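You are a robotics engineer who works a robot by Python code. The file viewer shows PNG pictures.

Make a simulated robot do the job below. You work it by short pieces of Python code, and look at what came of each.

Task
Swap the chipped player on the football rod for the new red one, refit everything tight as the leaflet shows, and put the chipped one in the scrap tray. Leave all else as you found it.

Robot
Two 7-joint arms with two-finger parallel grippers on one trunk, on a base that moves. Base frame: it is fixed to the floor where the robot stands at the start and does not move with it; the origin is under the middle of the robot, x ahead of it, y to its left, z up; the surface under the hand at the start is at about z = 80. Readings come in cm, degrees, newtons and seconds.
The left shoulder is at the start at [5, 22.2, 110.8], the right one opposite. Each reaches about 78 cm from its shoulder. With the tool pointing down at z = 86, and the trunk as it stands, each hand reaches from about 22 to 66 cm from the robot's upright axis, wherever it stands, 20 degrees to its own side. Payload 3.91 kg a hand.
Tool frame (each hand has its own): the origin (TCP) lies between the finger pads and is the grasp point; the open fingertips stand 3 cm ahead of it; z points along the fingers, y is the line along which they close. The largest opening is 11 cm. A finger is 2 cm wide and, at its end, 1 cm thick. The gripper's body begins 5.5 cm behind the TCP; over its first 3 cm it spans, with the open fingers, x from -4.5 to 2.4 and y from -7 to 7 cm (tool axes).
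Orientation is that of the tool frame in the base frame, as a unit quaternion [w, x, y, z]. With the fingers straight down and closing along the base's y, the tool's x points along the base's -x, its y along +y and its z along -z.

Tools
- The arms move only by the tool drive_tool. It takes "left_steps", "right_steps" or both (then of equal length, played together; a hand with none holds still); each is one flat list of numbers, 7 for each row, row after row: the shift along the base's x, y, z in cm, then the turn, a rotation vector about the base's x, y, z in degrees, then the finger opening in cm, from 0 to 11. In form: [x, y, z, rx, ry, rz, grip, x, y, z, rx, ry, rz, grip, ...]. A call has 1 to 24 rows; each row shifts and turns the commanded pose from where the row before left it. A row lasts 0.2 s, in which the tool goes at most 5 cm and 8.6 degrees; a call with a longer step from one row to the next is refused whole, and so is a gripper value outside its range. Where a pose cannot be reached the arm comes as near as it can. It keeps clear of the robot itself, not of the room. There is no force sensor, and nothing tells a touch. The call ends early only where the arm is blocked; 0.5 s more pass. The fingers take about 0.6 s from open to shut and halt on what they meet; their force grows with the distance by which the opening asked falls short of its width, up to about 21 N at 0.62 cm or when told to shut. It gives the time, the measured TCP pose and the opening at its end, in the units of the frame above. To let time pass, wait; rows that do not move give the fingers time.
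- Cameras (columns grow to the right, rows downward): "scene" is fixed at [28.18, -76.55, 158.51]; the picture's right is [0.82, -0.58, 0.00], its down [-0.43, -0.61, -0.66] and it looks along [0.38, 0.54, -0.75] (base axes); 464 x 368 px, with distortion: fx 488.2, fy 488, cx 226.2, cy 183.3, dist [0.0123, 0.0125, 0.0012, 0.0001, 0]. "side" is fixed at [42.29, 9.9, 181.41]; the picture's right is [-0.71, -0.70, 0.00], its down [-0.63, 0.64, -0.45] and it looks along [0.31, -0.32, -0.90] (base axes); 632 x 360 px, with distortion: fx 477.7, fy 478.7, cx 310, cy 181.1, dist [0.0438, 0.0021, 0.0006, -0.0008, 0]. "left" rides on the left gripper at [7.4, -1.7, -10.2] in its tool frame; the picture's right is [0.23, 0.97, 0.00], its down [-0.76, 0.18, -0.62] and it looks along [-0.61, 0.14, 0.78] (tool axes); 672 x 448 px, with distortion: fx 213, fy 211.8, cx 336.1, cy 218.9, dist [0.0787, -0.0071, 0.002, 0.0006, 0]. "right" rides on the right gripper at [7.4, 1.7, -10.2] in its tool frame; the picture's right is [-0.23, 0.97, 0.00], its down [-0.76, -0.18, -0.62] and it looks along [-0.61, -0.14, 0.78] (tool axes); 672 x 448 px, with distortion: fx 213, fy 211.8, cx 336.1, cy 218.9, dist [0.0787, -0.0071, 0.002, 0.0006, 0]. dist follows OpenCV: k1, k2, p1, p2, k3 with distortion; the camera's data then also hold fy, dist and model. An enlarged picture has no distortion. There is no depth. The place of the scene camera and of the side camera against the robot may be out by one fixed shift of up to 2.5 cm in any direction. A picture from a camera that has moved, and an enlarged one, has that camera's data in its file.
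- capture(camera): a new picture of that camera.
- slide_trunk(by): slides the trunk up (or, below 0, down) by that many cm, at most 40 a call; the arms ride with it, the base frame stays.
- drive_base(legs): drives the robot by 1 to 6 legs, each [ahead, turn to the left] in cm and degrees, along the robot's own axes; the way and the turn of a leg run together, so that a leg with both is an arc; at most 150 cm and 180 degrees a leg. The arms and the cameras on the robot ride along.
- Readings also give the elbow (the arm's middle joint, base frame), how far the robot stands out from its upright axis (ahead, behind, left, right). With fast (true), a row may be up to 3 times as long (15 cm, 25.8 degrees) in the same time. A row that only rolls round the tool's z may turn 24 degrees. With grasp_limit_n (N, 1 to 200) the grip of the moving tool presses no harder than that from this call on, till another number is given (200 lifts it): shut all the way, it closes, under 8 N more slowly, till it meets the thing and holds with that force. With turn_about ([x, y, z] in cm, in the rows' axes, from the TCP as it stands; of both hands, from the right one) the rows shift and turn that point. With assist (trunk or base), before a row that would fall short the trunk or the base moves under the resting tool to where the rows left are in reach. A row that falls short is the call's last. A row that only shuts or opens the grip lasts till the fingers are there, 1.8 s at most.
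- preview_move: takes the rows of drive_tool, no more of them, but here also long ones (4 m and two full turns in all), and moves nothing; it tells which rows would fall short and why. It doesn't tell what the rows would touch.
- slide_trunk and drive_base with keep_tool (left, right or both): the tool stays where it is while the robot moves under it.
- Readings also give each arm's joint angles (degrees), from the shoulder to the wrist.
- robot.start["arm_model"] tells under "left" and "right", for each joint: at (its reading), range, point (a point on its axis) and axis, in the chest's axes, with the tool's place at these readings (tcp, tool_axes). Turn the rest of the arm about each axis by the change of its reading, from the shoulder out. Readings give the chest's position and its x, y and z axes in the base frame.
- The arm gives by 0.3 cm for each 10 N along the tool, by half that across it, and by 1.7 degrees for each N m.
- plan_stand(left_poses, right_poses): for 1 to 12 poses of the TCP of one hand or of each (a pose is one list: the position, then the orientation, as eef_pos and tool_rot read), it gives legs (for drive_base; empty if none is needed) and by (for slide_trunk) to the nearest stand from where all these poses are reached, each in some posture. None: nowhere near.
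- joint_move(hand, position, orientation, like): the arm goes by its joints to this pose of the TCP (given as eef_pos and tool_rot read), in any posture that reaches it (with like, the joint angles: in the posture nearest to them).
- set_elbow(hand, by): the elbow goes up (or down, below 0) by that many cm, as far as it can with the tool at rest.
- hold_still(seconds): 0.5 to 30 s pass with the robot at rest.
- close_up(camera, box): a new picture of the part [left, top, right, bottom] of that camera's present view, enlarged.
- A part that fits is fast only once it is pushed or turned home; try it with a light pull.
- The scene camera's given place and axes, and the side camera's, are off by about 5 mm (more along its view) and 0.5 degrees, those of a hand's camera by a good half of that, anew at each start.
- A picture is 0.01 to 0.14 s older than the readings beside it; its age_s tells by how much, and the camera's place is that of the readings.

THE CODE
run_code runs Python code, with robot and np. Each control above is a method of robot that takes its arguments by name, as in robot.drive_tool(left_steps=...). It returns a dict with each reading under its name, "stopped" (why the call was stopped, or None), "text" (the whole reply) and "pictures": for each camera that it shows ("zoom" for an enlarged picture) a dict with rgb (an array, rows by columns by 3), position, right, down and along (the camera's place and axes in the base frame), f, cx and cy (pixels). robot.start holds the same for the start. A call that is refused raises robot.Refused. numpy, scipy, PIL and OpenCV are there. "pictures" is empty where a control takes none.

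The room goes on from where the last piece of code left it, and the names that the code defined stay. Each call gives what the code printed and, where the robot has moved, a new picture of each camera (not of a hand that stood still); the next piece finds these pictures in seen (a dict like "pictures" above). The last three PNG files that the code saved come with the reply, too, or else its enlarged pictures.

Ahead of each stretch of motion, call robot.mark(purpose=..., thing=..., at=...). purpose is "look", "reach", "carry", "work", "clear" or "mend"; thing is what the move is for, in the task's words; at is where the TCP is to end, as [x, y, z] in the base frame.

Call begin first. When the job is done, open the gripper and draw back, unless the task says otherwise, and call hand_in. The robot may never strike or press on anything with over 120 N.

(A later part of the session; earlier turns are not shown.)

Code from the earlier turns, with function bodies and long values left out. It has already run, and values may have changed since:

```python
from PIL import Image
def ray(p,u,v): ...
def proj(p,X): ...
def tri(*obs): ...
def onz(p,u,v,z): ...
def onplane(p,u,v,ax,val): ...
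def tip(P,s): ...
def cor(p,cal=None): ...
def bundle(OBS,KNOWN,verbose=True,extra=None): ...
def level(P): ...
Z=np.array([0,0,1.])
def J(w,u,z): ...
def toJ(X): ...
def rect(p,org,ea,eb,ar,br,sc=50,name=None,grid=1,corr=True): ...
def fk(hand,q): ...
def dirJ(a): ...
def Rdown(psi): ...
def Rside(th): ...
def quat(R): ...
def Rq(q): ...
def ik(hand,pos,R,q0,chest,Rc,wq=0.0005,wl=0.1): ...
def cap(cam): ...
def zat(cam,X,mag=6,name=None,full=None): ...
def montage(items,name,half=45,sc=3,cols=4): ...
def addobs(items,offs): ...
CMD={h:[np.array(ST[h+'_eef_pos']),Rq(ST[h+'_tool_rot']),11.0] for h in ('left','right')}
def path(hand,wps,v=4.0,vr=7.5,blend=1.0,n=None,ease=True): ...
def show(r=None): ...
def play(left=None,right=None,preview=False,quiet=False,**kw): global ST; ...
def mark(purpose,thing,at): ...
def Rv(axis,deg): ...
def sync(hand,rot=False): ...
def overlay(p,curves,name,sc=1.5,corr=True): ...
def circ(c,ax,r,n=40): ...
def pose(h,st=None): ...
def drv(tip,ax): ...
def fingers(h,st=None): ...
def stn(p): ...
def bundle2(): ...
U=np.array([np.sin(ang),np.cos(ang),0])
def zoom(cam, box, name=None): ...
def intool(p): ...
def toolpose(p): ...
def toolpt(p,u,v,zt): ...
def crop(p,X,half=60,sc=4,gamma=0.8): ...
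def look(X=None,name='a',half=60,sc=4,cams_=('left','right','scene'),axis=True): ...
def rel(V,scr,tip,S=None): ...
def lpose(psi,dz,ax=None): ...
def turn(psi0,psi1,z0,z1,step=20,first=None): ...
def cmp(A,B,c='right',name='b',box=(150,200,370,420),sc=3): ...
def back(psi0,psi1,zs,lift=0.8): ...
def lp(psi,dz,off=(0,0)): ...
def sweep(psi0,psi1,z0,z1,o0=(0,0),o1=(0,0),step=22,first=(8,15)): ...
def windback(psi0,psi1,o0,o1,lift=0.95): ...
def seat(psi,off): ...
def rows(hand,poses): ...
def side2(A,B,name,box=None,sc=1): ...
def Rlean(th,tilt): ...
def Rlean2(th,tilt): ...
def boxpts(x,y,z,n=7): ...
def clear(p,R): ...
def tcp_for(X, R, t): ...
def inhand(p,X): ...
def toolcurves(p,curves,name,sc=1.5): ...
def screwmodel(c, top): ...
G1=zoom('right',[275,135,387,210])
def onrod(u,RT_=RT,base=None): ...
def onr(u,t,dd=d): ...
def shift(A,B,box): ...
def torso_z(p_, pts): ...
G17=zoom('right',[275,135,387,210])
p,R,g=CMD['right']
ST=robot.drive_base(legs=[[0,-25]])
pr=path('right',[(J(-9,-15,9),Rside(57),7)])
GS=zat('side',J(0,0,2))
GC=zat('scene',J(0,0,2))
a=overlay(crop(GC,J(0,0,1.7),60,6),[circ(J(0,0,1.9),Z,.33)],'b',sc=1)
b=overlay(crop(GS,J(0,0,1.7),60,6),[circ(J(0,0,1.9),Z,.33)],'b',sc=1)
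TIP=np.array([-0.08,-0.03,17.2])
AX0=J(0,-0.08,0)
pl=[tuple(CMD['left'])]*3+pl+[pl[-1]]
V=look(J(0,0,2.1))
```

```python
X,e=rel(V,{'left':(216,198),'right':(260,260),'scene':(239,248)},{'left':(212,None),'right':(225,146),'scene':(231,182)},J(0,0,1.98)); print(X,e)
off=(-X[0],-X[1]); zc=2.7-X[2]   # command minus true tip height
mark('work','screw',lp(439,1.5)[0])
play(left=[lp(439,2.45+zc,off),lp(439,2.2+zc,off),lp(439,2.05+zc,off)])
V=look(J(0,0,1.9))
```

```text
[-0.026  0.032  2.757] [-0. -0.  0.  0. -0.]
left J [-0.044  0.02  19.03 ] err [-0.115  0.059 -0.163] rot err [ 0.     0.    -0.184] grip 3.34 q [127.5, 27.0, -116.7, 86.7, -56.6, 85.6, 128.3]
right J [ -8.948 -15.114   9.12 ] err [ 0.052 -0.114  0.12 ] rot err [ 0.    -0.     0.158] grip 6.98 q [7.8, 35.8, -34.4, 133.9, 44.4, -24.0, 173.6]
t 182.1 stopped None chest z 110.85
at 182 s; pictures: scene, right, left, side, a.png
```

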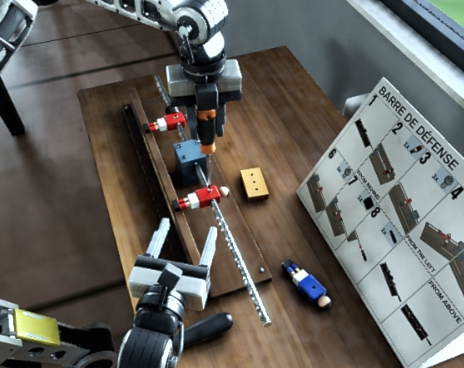

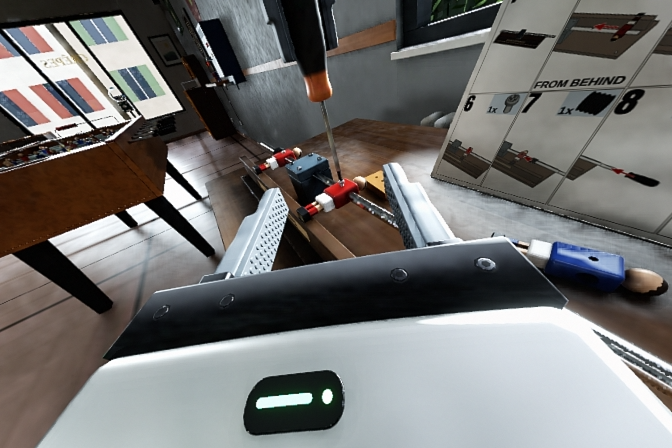

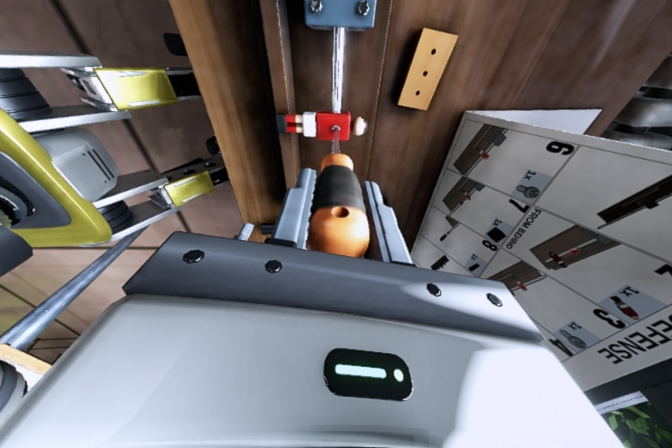

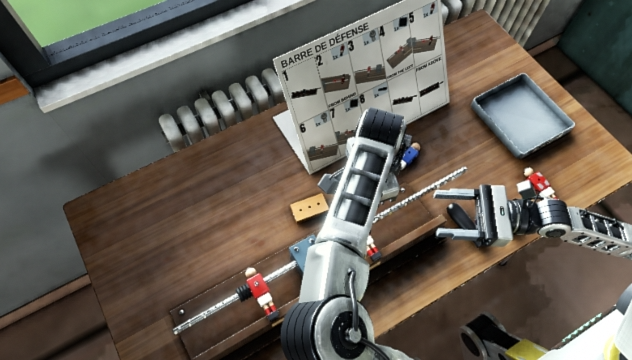

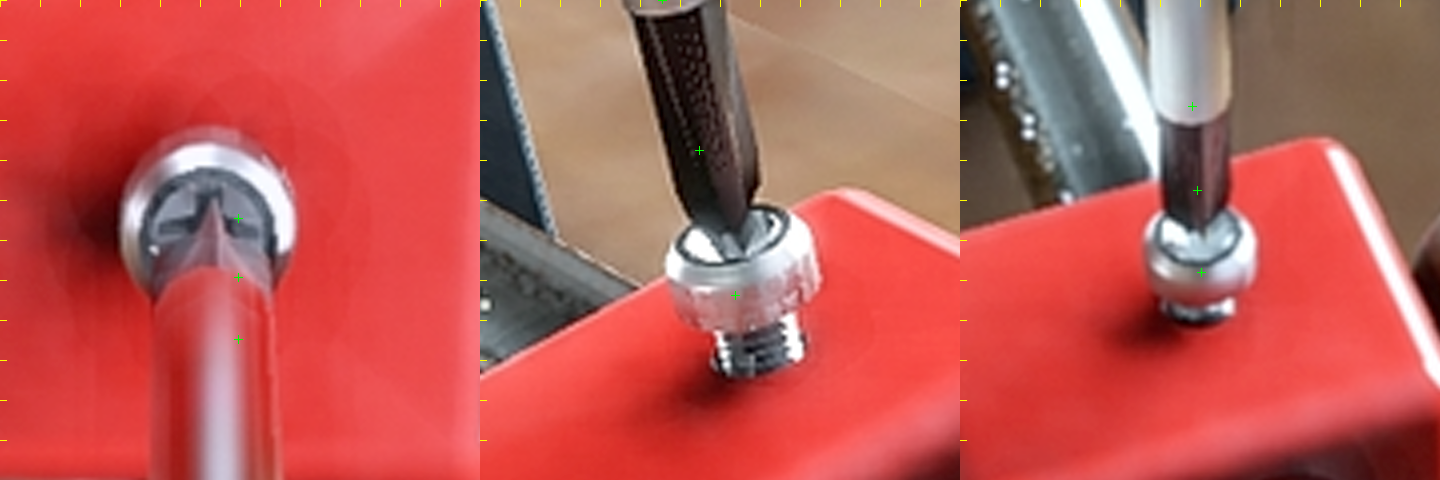

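```python
ZS=2.05+zc-0.55; VT0=V
oA=off; oB=(off[0]+0.02,off[1]+0.02)
play(left=[lp(439,ZS+0.3,oA),lp(439,ZS+0.1,oA),lp(439,ZS,oA)]+sweep(439,169,ZS,ZS-0.06,oA,oB,20),quiet=True); ZS-=0.06
V1=look(J(0,0,1.9),'a')
play(left=[lp(169,ZS+0.4,oB),lp(169,ZS+0.8,oB)])
V=look(J(0,0,1.9),'b')
```

```text
left J [-0.097 -0.015 19.36 ] err [-0.07   0.032 -0.023] rot err [-0.115 -0.004  0.045] grip 3.34 q [107.9, 30.8, -86.9, 86.7, -74.9, 102.8, -133.7]
right J [ -8.958 -15.116   9.14 ] err [ 0.042 -0.116  0.14 ] rot err [-0.113  0.018  0.263] grip 6.98 q [7.1, 34.8, -33.3, 134.0, 45.7, -25.1, 171.6]
t 186.9 stopped None chest z 110.79
at 187 s; pictures: scene, left, side, a.png, b.png
```

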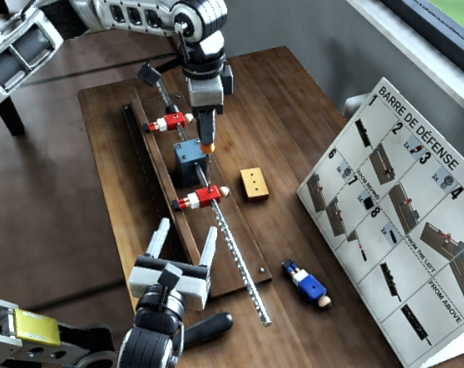

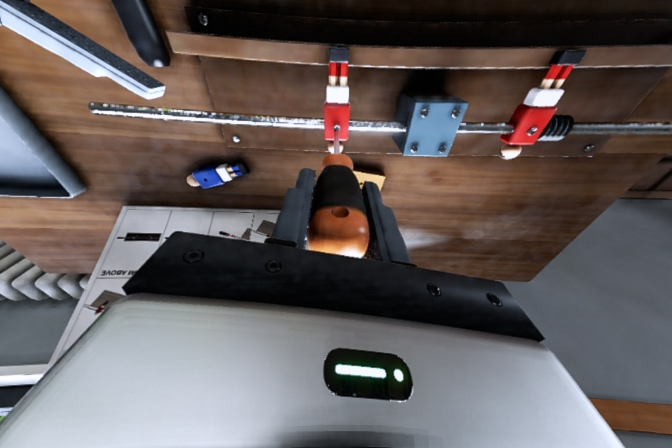

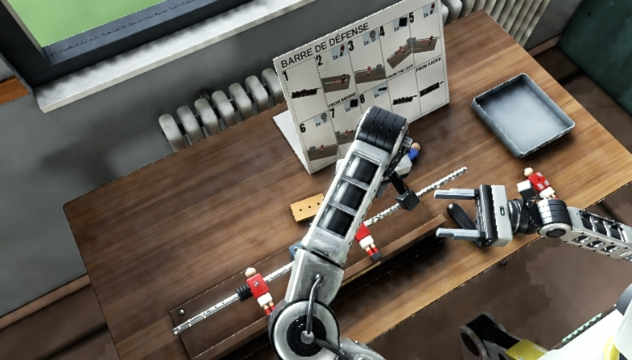

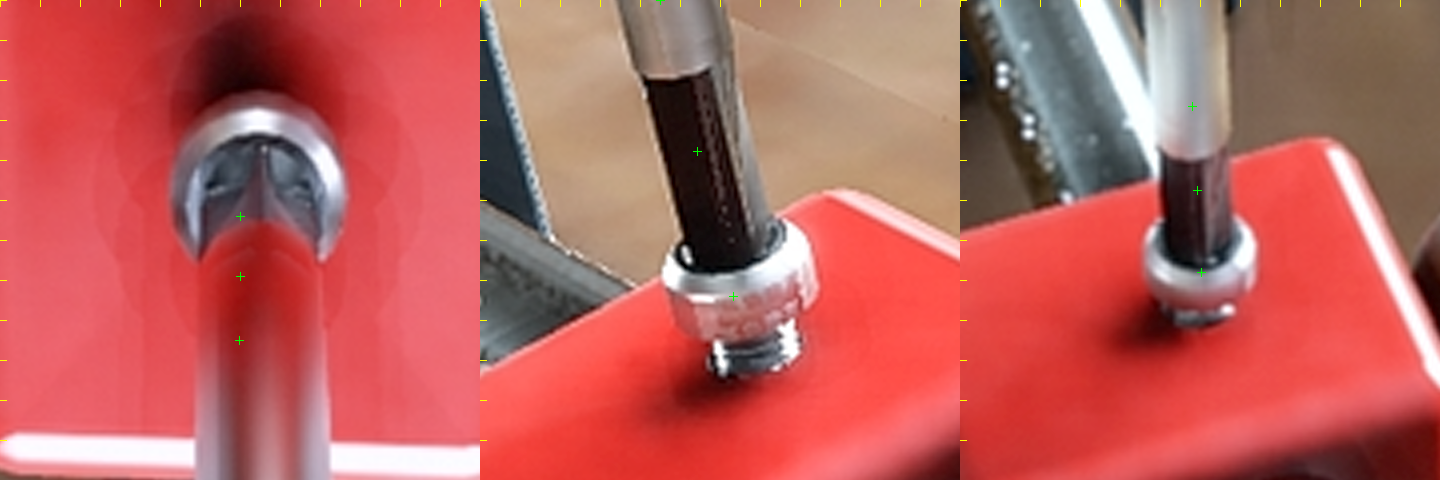

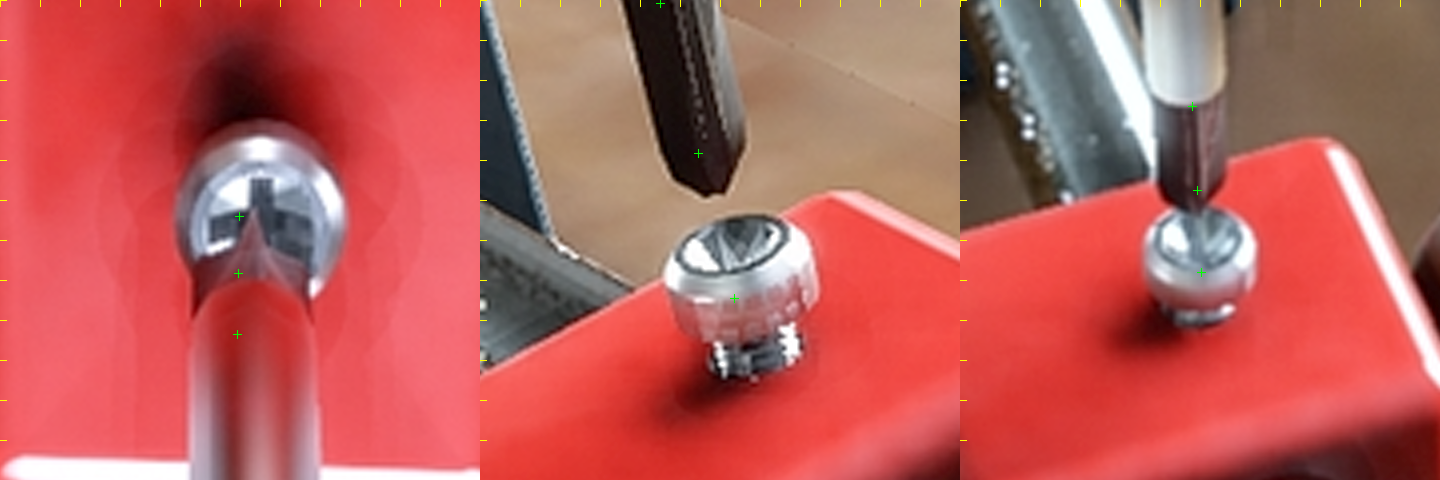

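```python
def wb():
    return sweep(169,439,ZS+0.8,ZS+0.8,oB,oA,23.5,(8,))+[lp(439,ZS+0.72,oA)]
play(left=wb())
V=look(J(0,0,1.9))
```

```text
left J [ 0.022 -0.035 19.3  ] err [-0.048  0.005 -0.003] rot err [-0.078 -0.084 -0.026] grip 3.34 q [127.8, 27.0, -116.8, 86.7, -56.5, 85.5, 128.4]
right J [ -8.95  -15.104   9.1  ] err [ 0.05  -0.104  0.1  ] rot err [-0.048  0.066  0.339] grip 6.98 q [7.0, 34.9, -33.4, 133.8, 45.8, -24.7, 171.4]
t 190.0 stopped None chest z 111.02
at 190 s; pictures: scene, right, left, side, a.png
```

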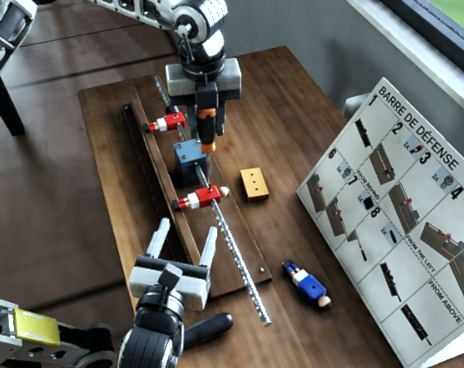

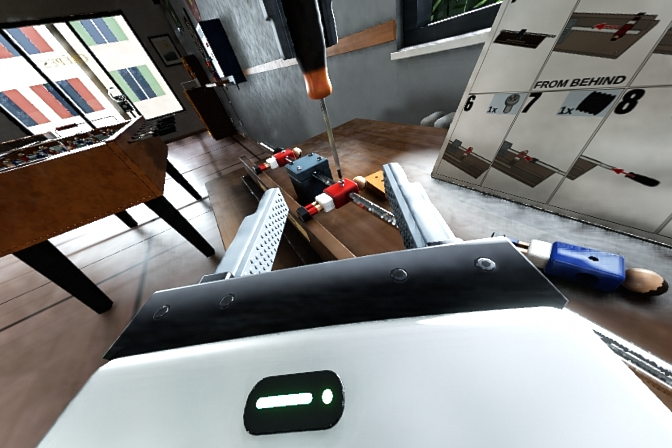

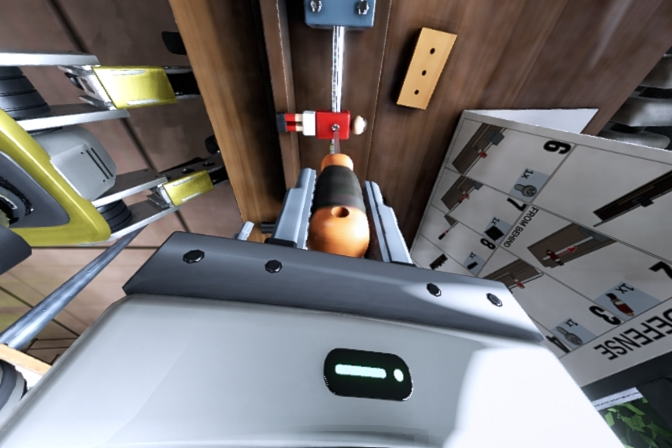

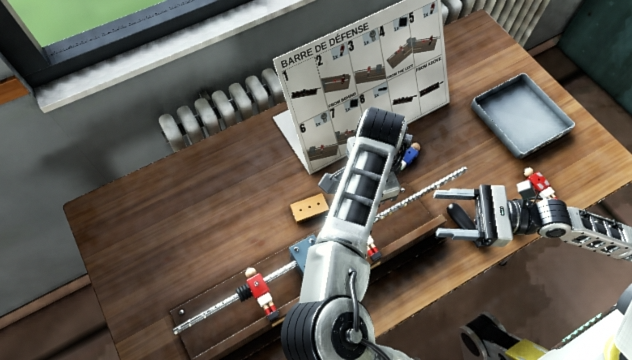

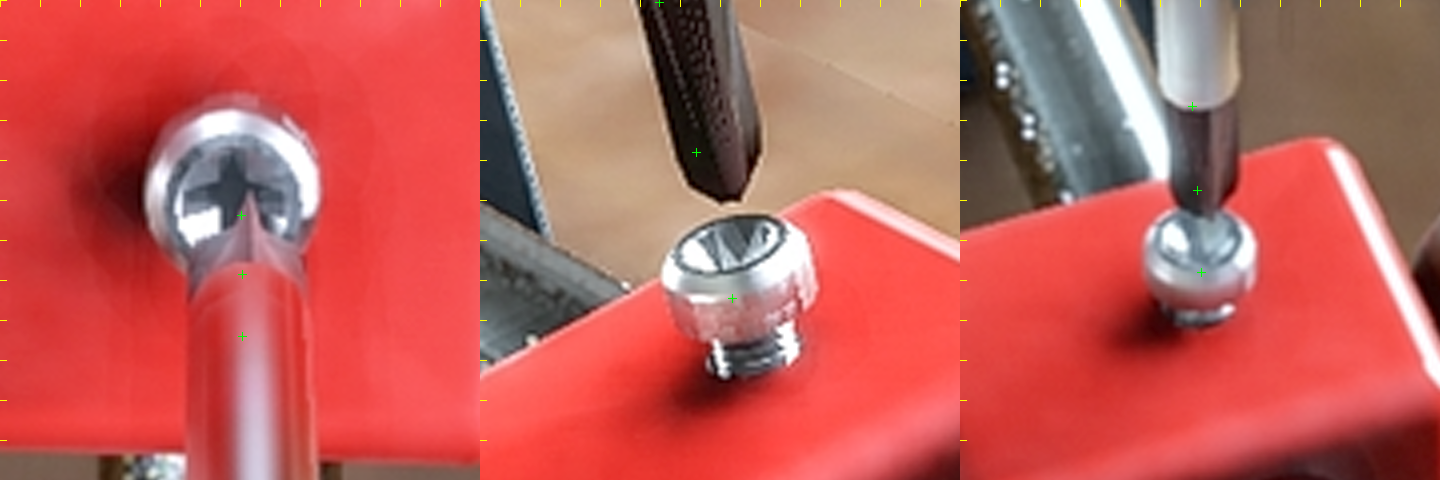

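```python
def stroke(dw=0,du=0,psi0=439):
    global ZS,V1,V
    o=(oA[0]+dw,oA[1]+du)
    play(left=[lp(psi0,ZS+0.5,o),lp(psi0,ZS+0.22,o),lp(psi0,ZS+0.05,o),lp(psi0,ZS,o)]+sweep(psi0,169,ZS,ZS-0.06,o,oB,22),quiet=True); ZS-=0.06
    V1=look(J(0,0,1.9),'a')
    play(left=[lp(169,ZS+0.4,oB),lp(169,ZS+0.8,oB)]+wb())
    V=look(J(0,0,1.9),'b')
oA=(oA[0]-0.03,oA[1]); oB=(oB[0]+0.03,oB[1]+0.02)
stroke(-0.04,0)
```

```text
left J [ 0.028  0.06  19.25 ] err [-0.013  0.099  0.007] rot err [ 0.     0.    -0.184] grip 3.34 q [128.1, 26.8, -117.5, 86.7, -56.0, 85.1, 128.0]
right J [ -8.941 -15.101   9.09 ] err [ 0.059 -0.101  0.09 ] rot err [-0.048  0.066  0.339] grip 6.98 q [7.0, 34.9, -33.5, 133.8, 45.8, -24.7, 171.3]
t 197.5 stopped None chest z 110.92
at 198 s; pictures: scene, side, a.png, b.png
```

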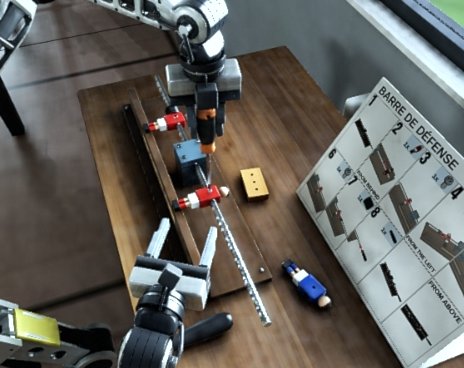

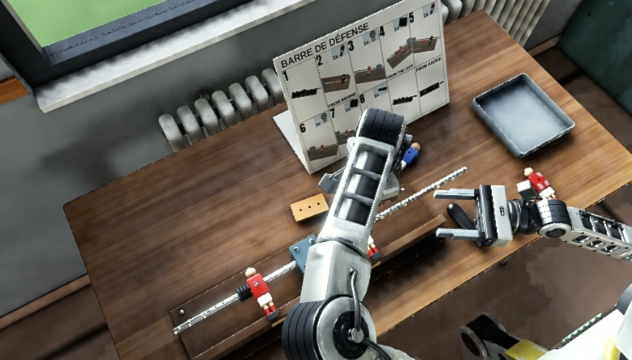

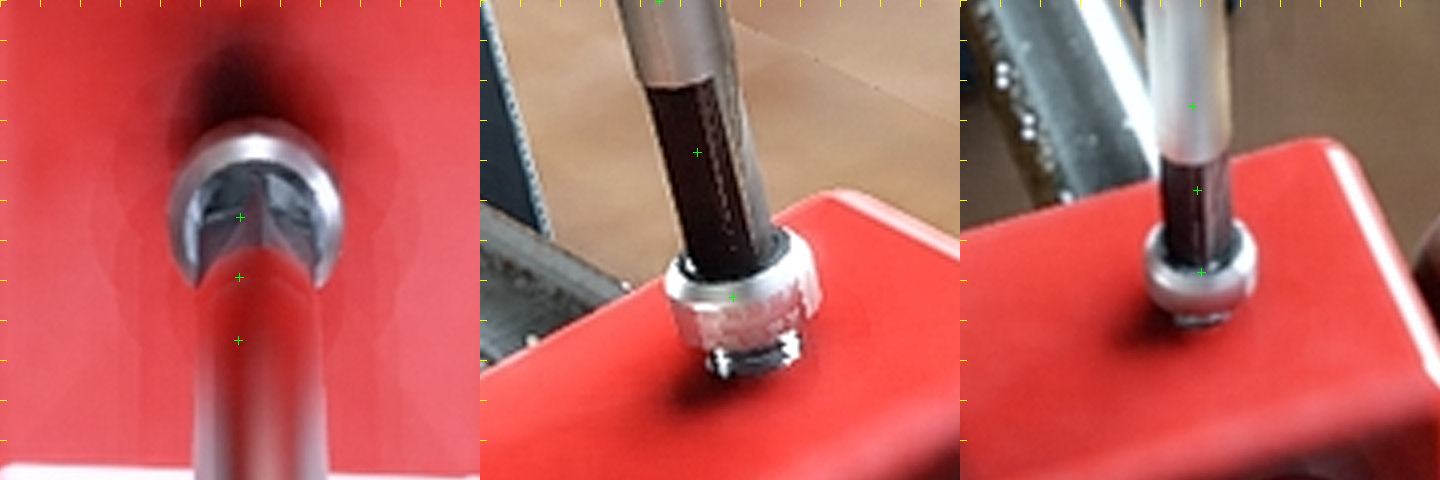

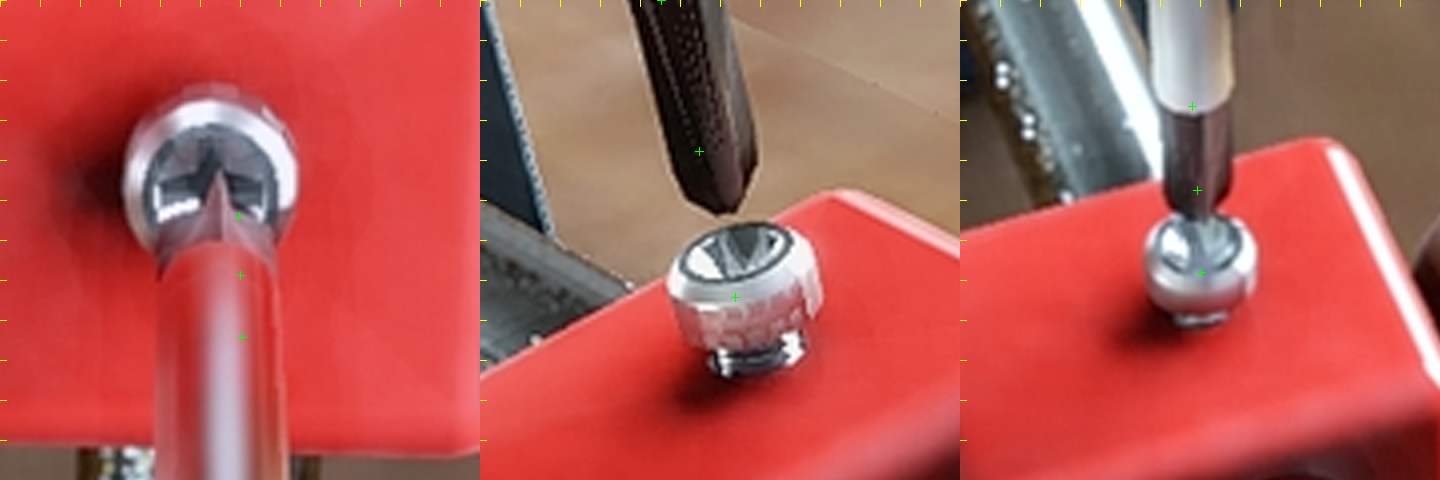

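```python
stroke(-0.02,-0.03,442)
```

```text
left J [ 0.005 -0.009 19.21 ] err [-0.036  0.031  0.027] rot err [ 0.078  0.084 -0.087] grip 3.34 q [128.2, 26.9, -117.7, 87.1, -56.0, 84.8, 128.2]
right J [ -8.96  -15.107   9.08 ] err [ 0.04  -0.107  0.08 ] rot err [-0.113  0.018  0.263] grip 6.98 q [6.9, 35.0, -33.5, 133.7, 45.9, -24.5, 171.2]
t 205.3 stopped None chest z 111.0
at 205 s; pictures: scene, right, side, a.png, b.png
```

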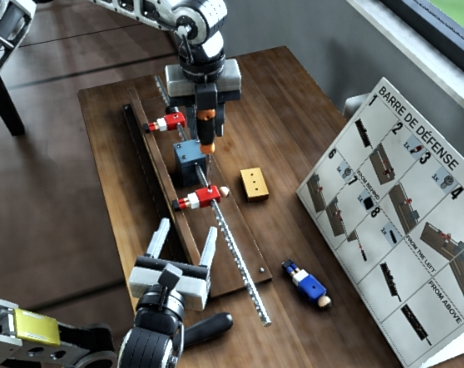

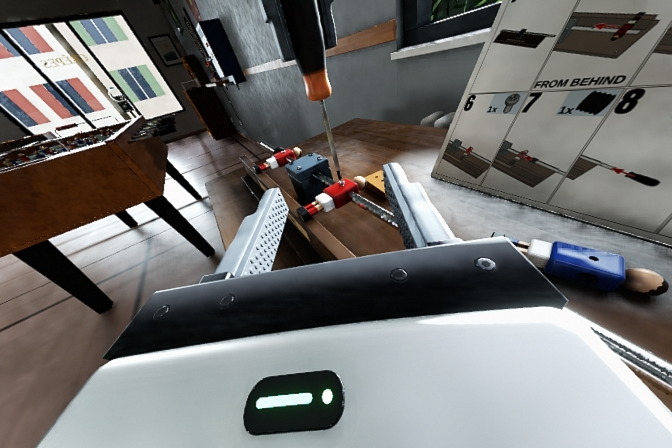

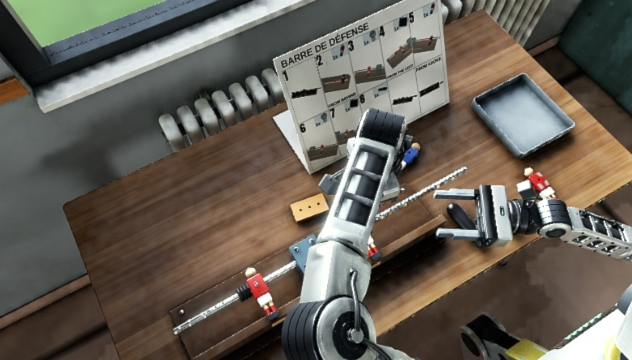

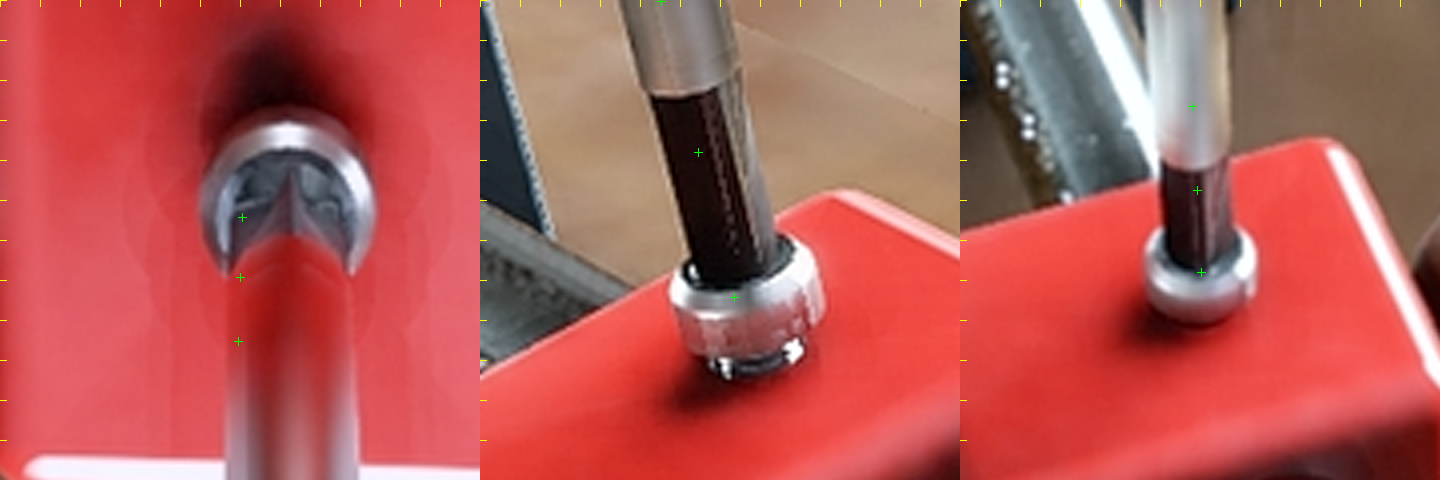

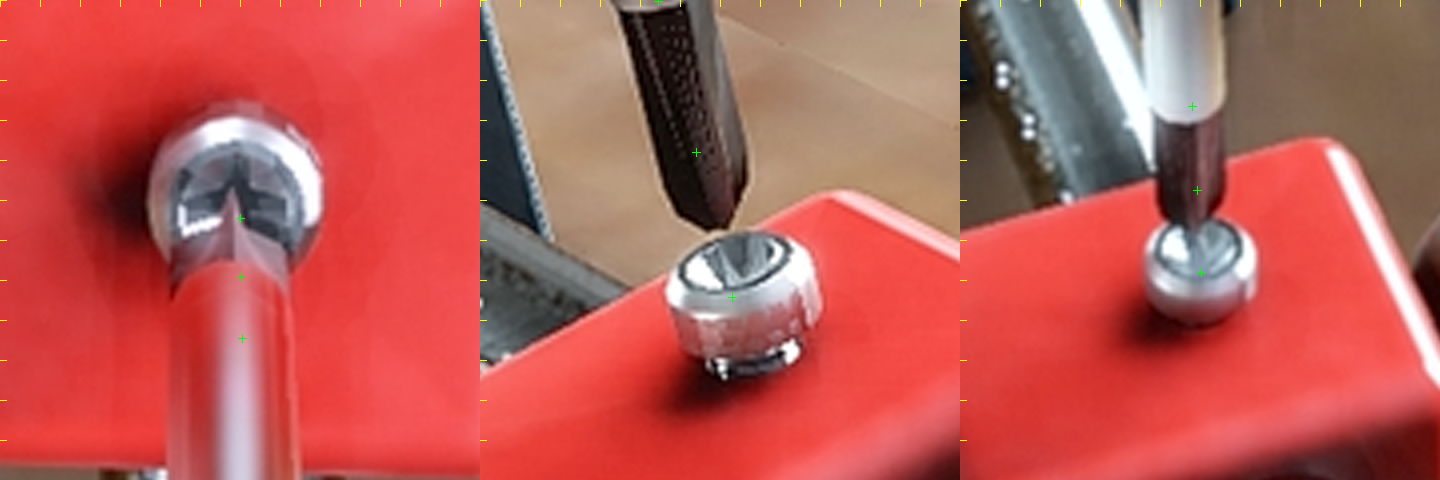

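```python
print(ZS,oA,oB,AX0,TIP)
print(toJ(CMD['left'][0]),CMD['left'][2],toJ(CMD['right'][0]),CMD['right'][2])
```

```text
1.2633548567573778 (np.float64(-0.0042391602039401), np.float64(-0.032266971160774295)) (np.float64(0.0757608397960599), np.float64(0.007733028839225706)) [ 61.397 -22.428  87.51 ] [-0.08 -0.03 17.2 ]
[ 0.04  -0.039 19.183] 0.0 [ -9. -15.   9.] 7.0
at 205 s; pictures: none, as the robot has not moved
```

```python
V=look(J(0,0,1.9),'b')
show()
```

```text
left J [ 0.005 -0.009 19.21 ] err [-0.036  0.031  0.027] rot err [ 0.078  0.084 -0.087] grip 3.34 q [128.2, 26.9, -117.7, 87.1, -56.0, 84.8, 128.2]
right J [ -8.96  -15.107   9.08 ] err [ 0.04  -0.107  0.08 ] rot err [-0.113  0.018  0.263] grip 6.98 q [6.9, 35.0, -33.5, 133.7, 45.9, -24.5, 171.2]
t 205.3 stopped None chest z 111.0
at 205 s; pictures: b.png
```

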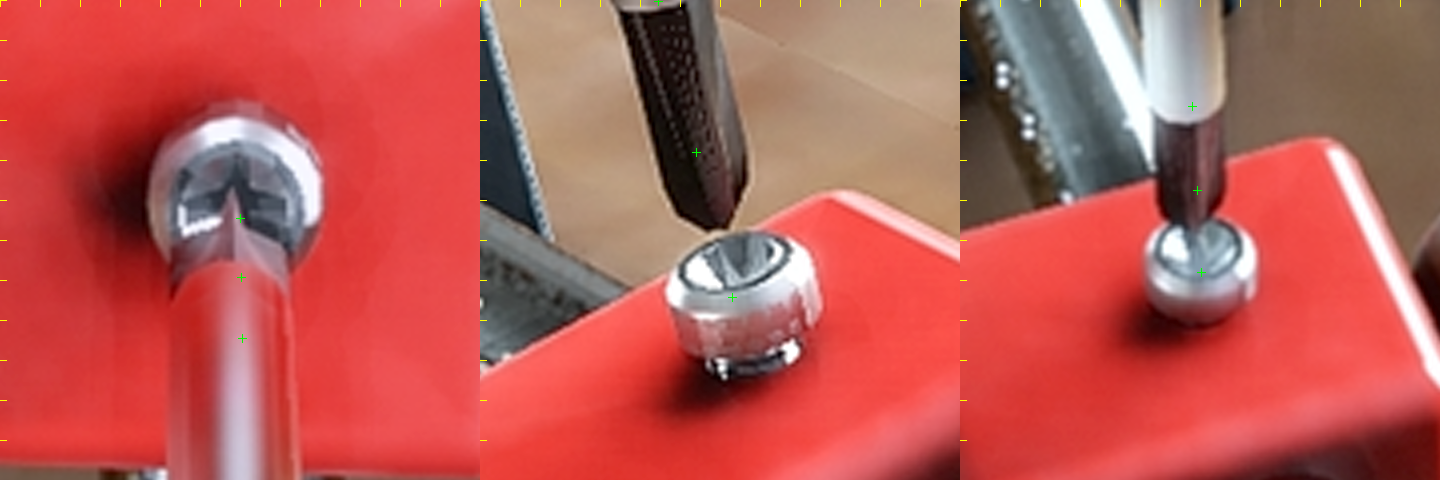

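```python
mark('work','screw',lp(169,ZS-0.06,oB)[0])
stroke(0.03,-0.03,439)
print(ZS)
```

```text
left J [-0.039  0.    19.09 ] err [-0.079  0.04  -0.033] rot err [-0.006  0.162 -0.184] grip 3.34 q [128.6, 26.6, -118.4, 86.9, -55.4, 84.6, 127.8]
right J [ -8.953 -15.094   9.1  ] err [ 0.047 -0.094  0.1  ] rot err [-0.113  0.018  0.263] grip 6.98 q [7.0, 34.9, -33.4, 133.9, 45.8, -24.8, 171.4]
t 212.9 stopped None chest z 110.97
1.2033548567573777
at 213 s; pictures: scene, right, side, a.png, b.png
```

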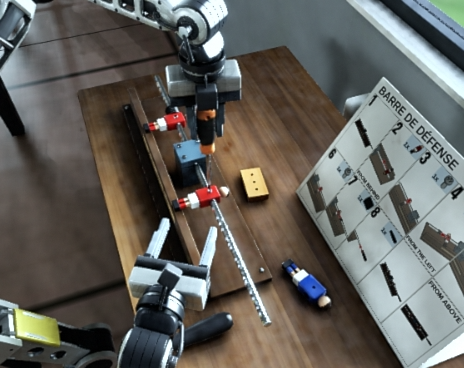

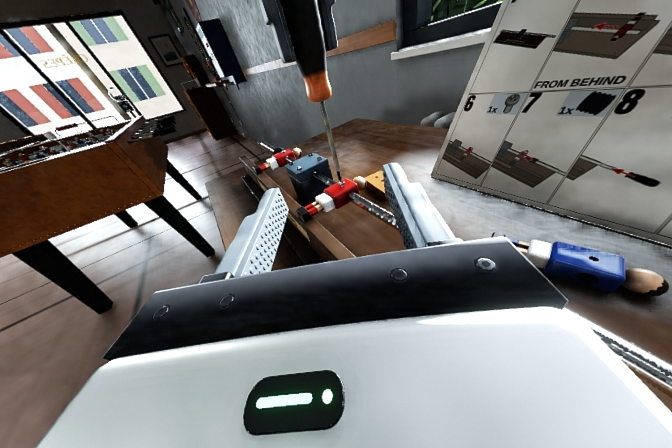

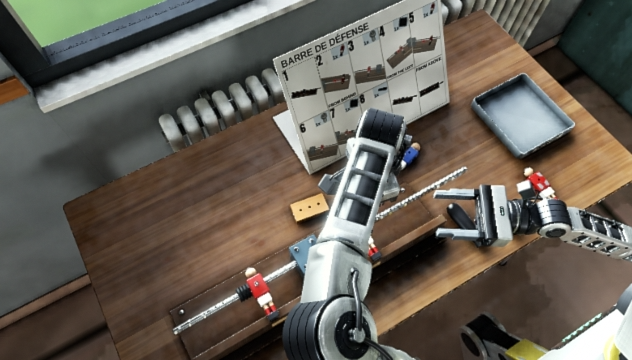

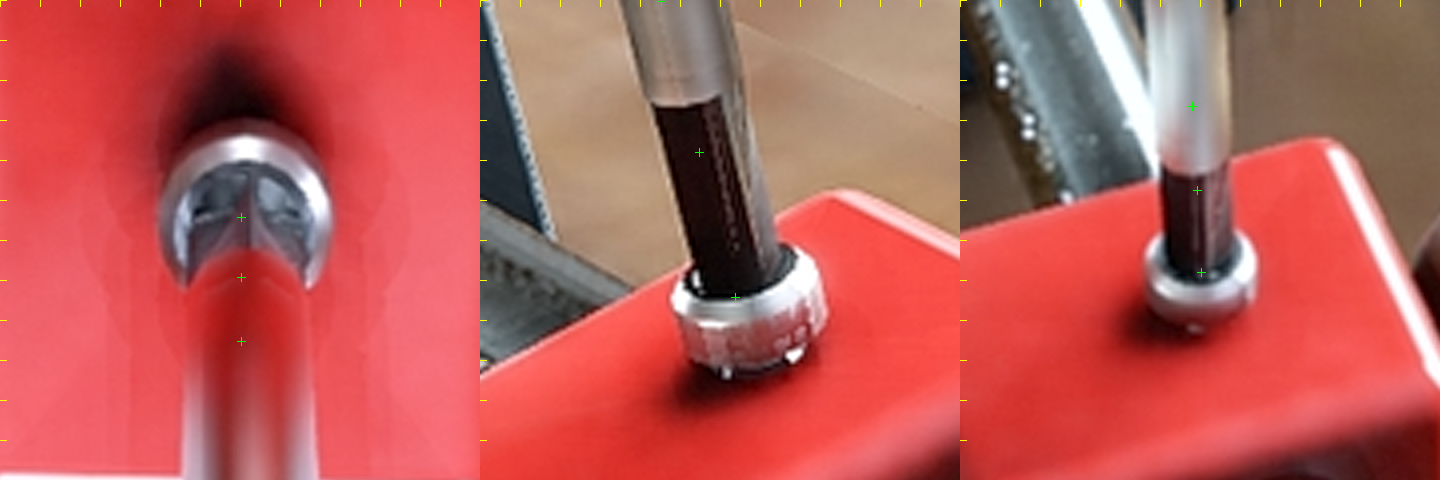

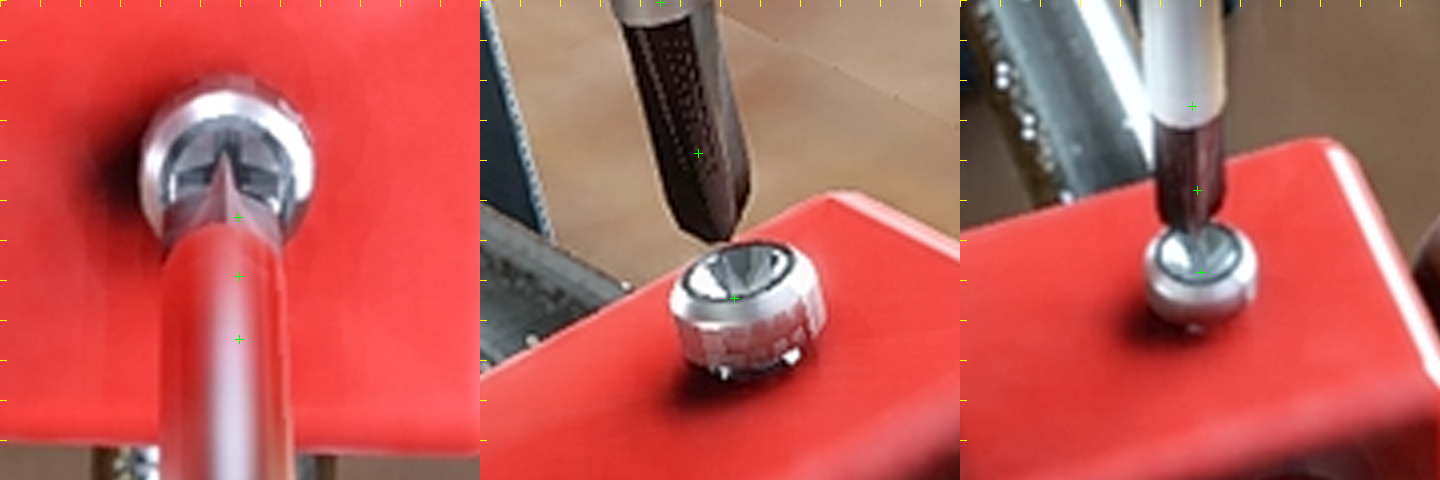

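```python
mark('work','screw',lp(169,ZS-0.06,oB)[0])
stroke(0.04,-0.03,439)
print(ZS)
```

```text
left J [-0.042  0.051 18.96 ] err [-0.083  0.091 -0.103] rot err [ 0.084 -0.078 -0.184] grip 3.34 q [129.1, 26.5, -119.3, 87.3, -55.1, 83.7, 127.7]
right J [ -9.079 -14.973   8.99 ] err [-0.079  0.027 -0.01 ] rot err [-0.113  0.018  0.263] grip 6.98 q [6.9, 35.0, -33.6, 133.7, 45.9, -24.5, 171.2]
t 220.4 stopped None chest z 110.94
1.1433548567573777
at 220 s; pictures: scene, right, side, a.png, b.png
```

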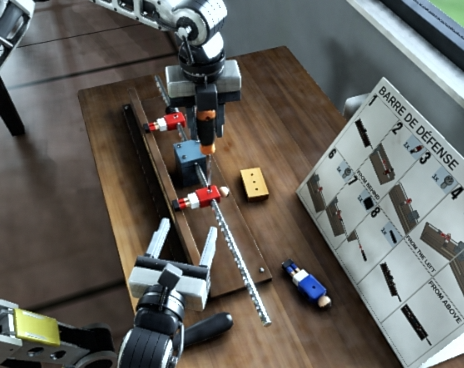

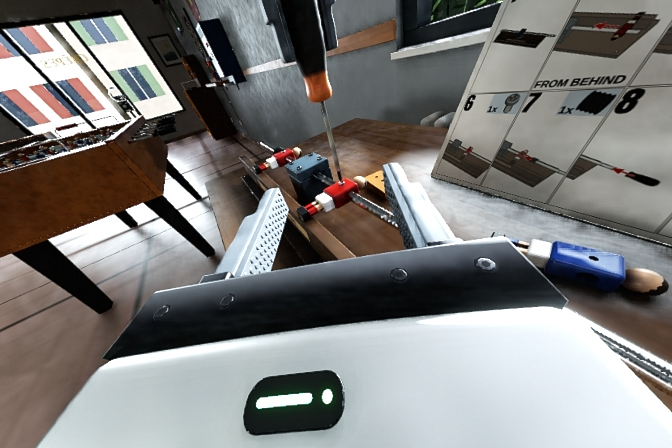

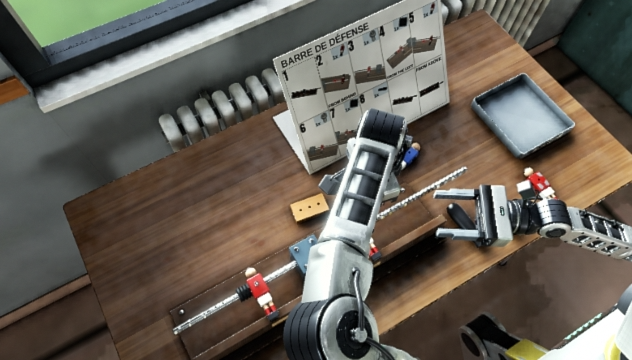

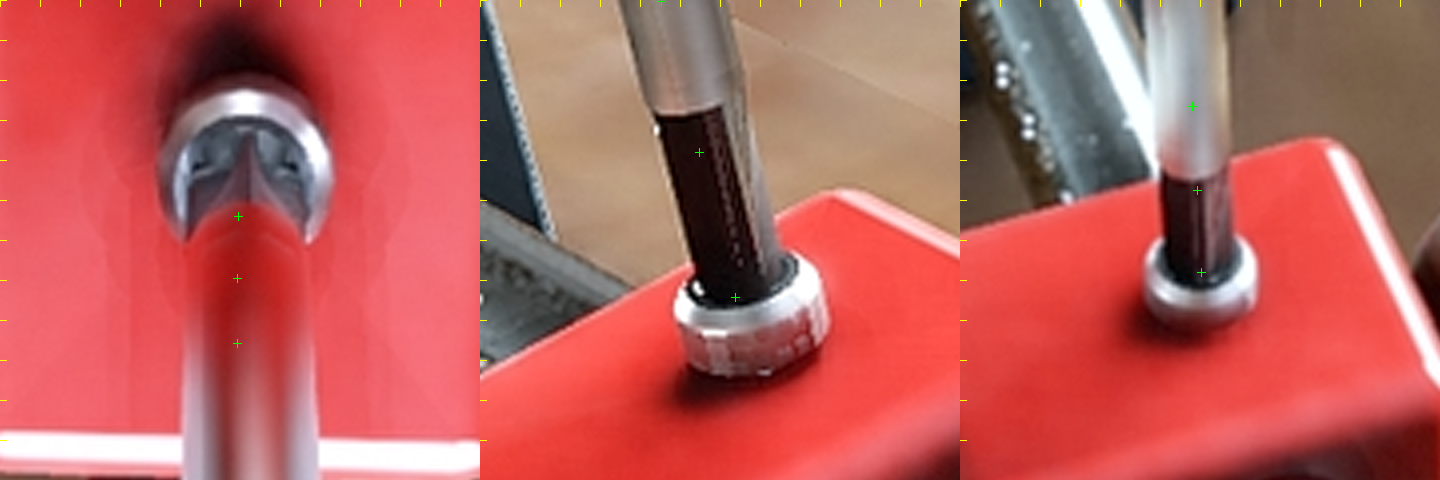

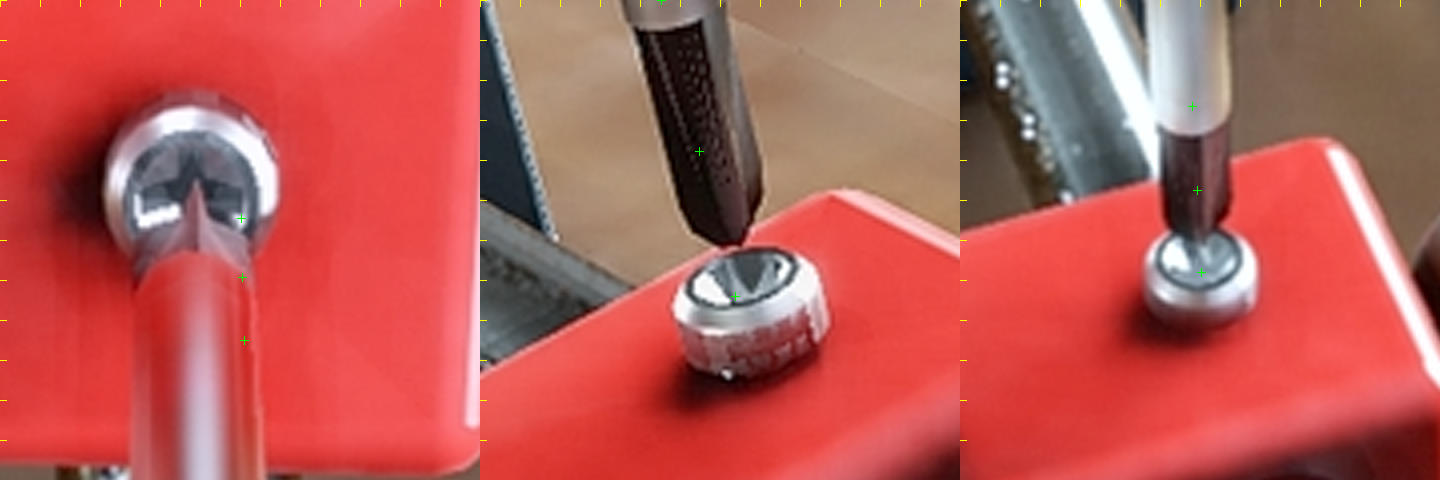

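```python
mark('work','screw',lp(169,ZS-0.06,oB)[0])
stroke(0.0,-0.01,440)
print(ZS)
```

```text
left J [ 0.011 -0.069 19.03 ] err [-0.03  -0.03   0.027] rot err [-0.078 -0.084 -0.026] grip 3.34 q [129.6, 26.1, -120.1, 87.1, -54.3, 83.4, 127.4]
right J [ -9.072 -14.961   9.02 ] err [-0.072  0.039  0.02 ] rot err [-0.226  0.036  0.158] grip 6.98 q [7.0, 34.9, -33.4, 133.8, 45.8, -24.7, 171.4]
t 228.1 stopped None chest z 110.94
1.0833548567573776
at 228 s; pictures: scene, right, side, a.png, b.png
```

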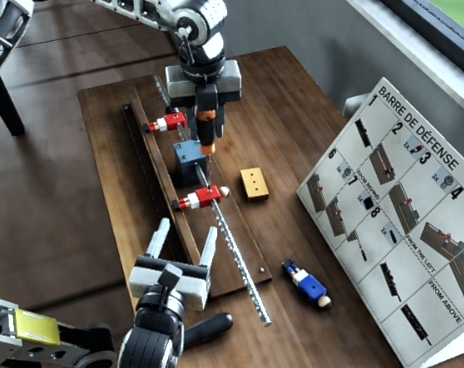

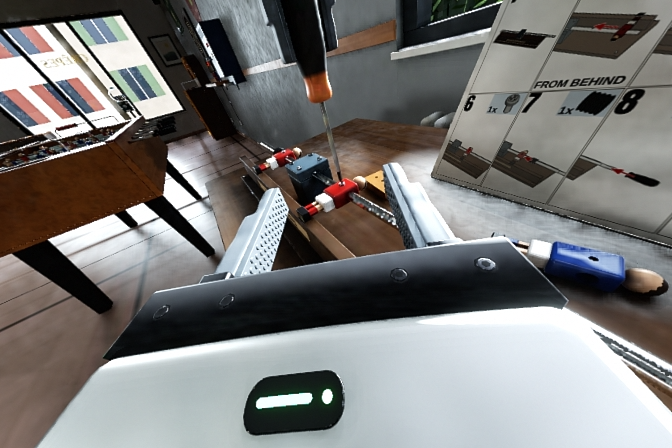

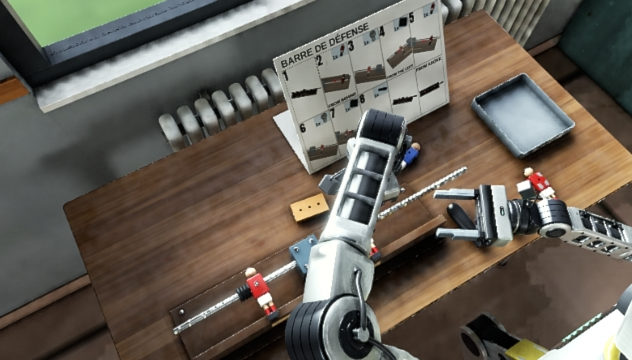

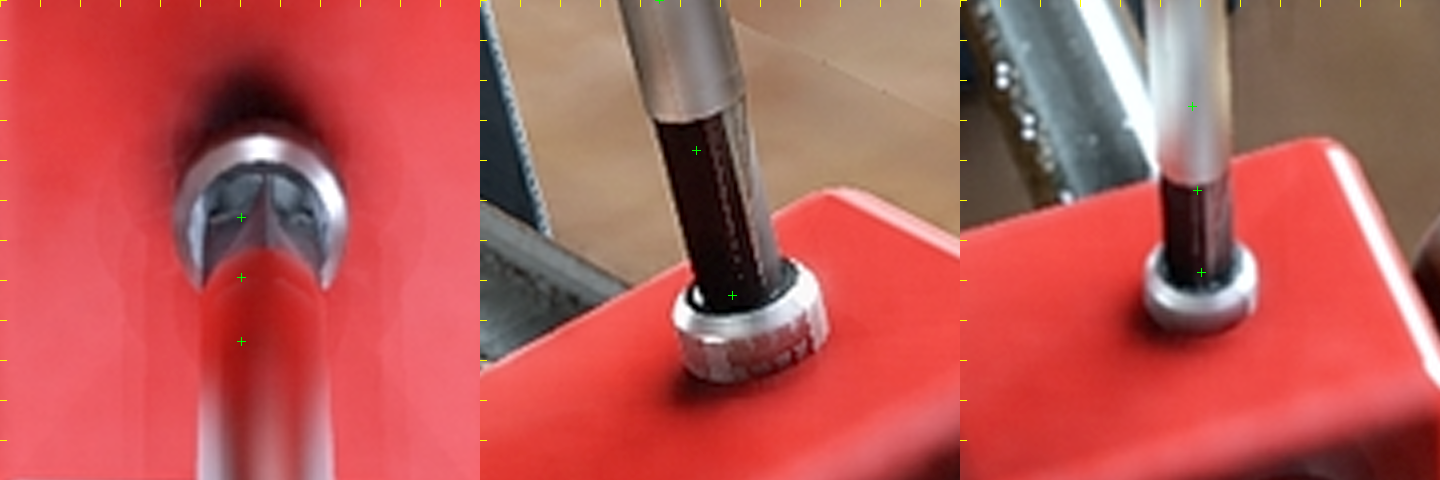

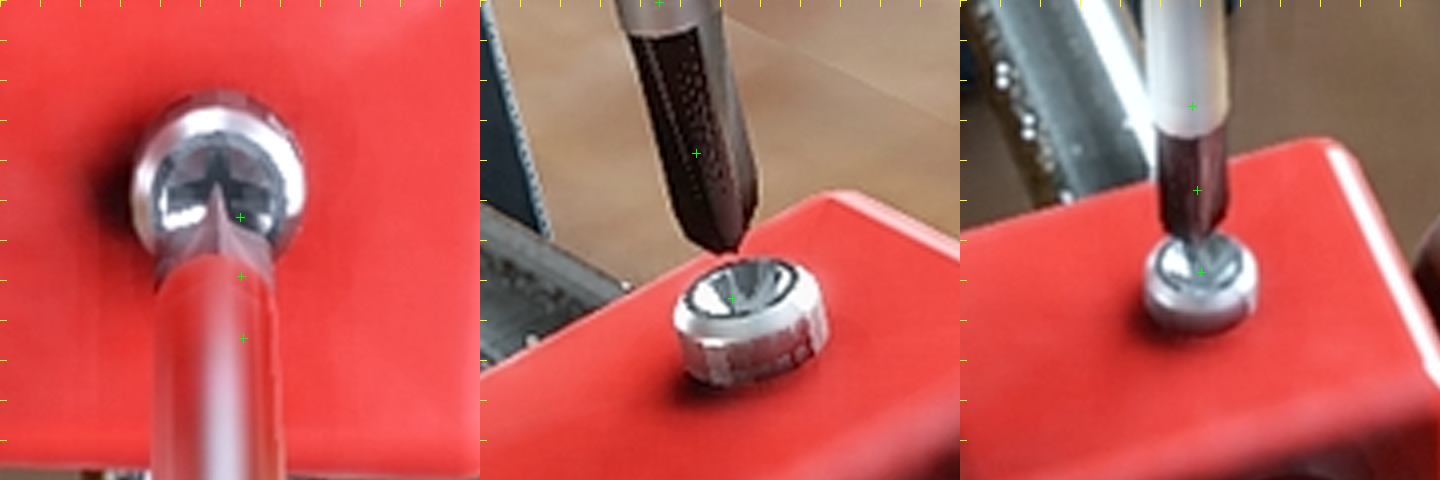

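```python
def oAt(psi): 
    t=(439-psi)/270; return np.array(oA)*(1-t)+np.array(oB)*t
mark('work','screw',lp(260,ZS-0.18,oAt(260))[0])
o=(oA[0]+0.02,oA[1]-0.01); psi0=440
play(left=[lp(psi0,ZS+0.5,o),lp(psi0,ZS+0.22,o),lp(psi0,ZS+0.05,o),lp(psi0,ZS,o)]+sweep(psi0,290,ZS,ZS-0.17,o,oAt(290),18))
V1=look(J(0,0,1.9),'a')
H0=zoom('left',[250,100,420,290],'h')
```

```text
left J [-0.069 -0.235 18.34 ] err [-0.108 -0.06   0.227] rot err [0.155 0.049 0.004] grip 3.34 q [115.6, 30.2, -100.2, 87.4, -68.3, 94.3, -14.9]
right J [ -9.111 -14.971   9.02 ] err [-0.111  0.029  0.02 ] rot err [-0.113  0.018  0.263] grip 6.98 q [7.0, 34.9, -33.4, 133.9, 45.8, -24.8, 171.4]
t 231.3 stopped None chest z 110.9
at 231 s; pictures: scene, right, left, side, a.png, h.png
```

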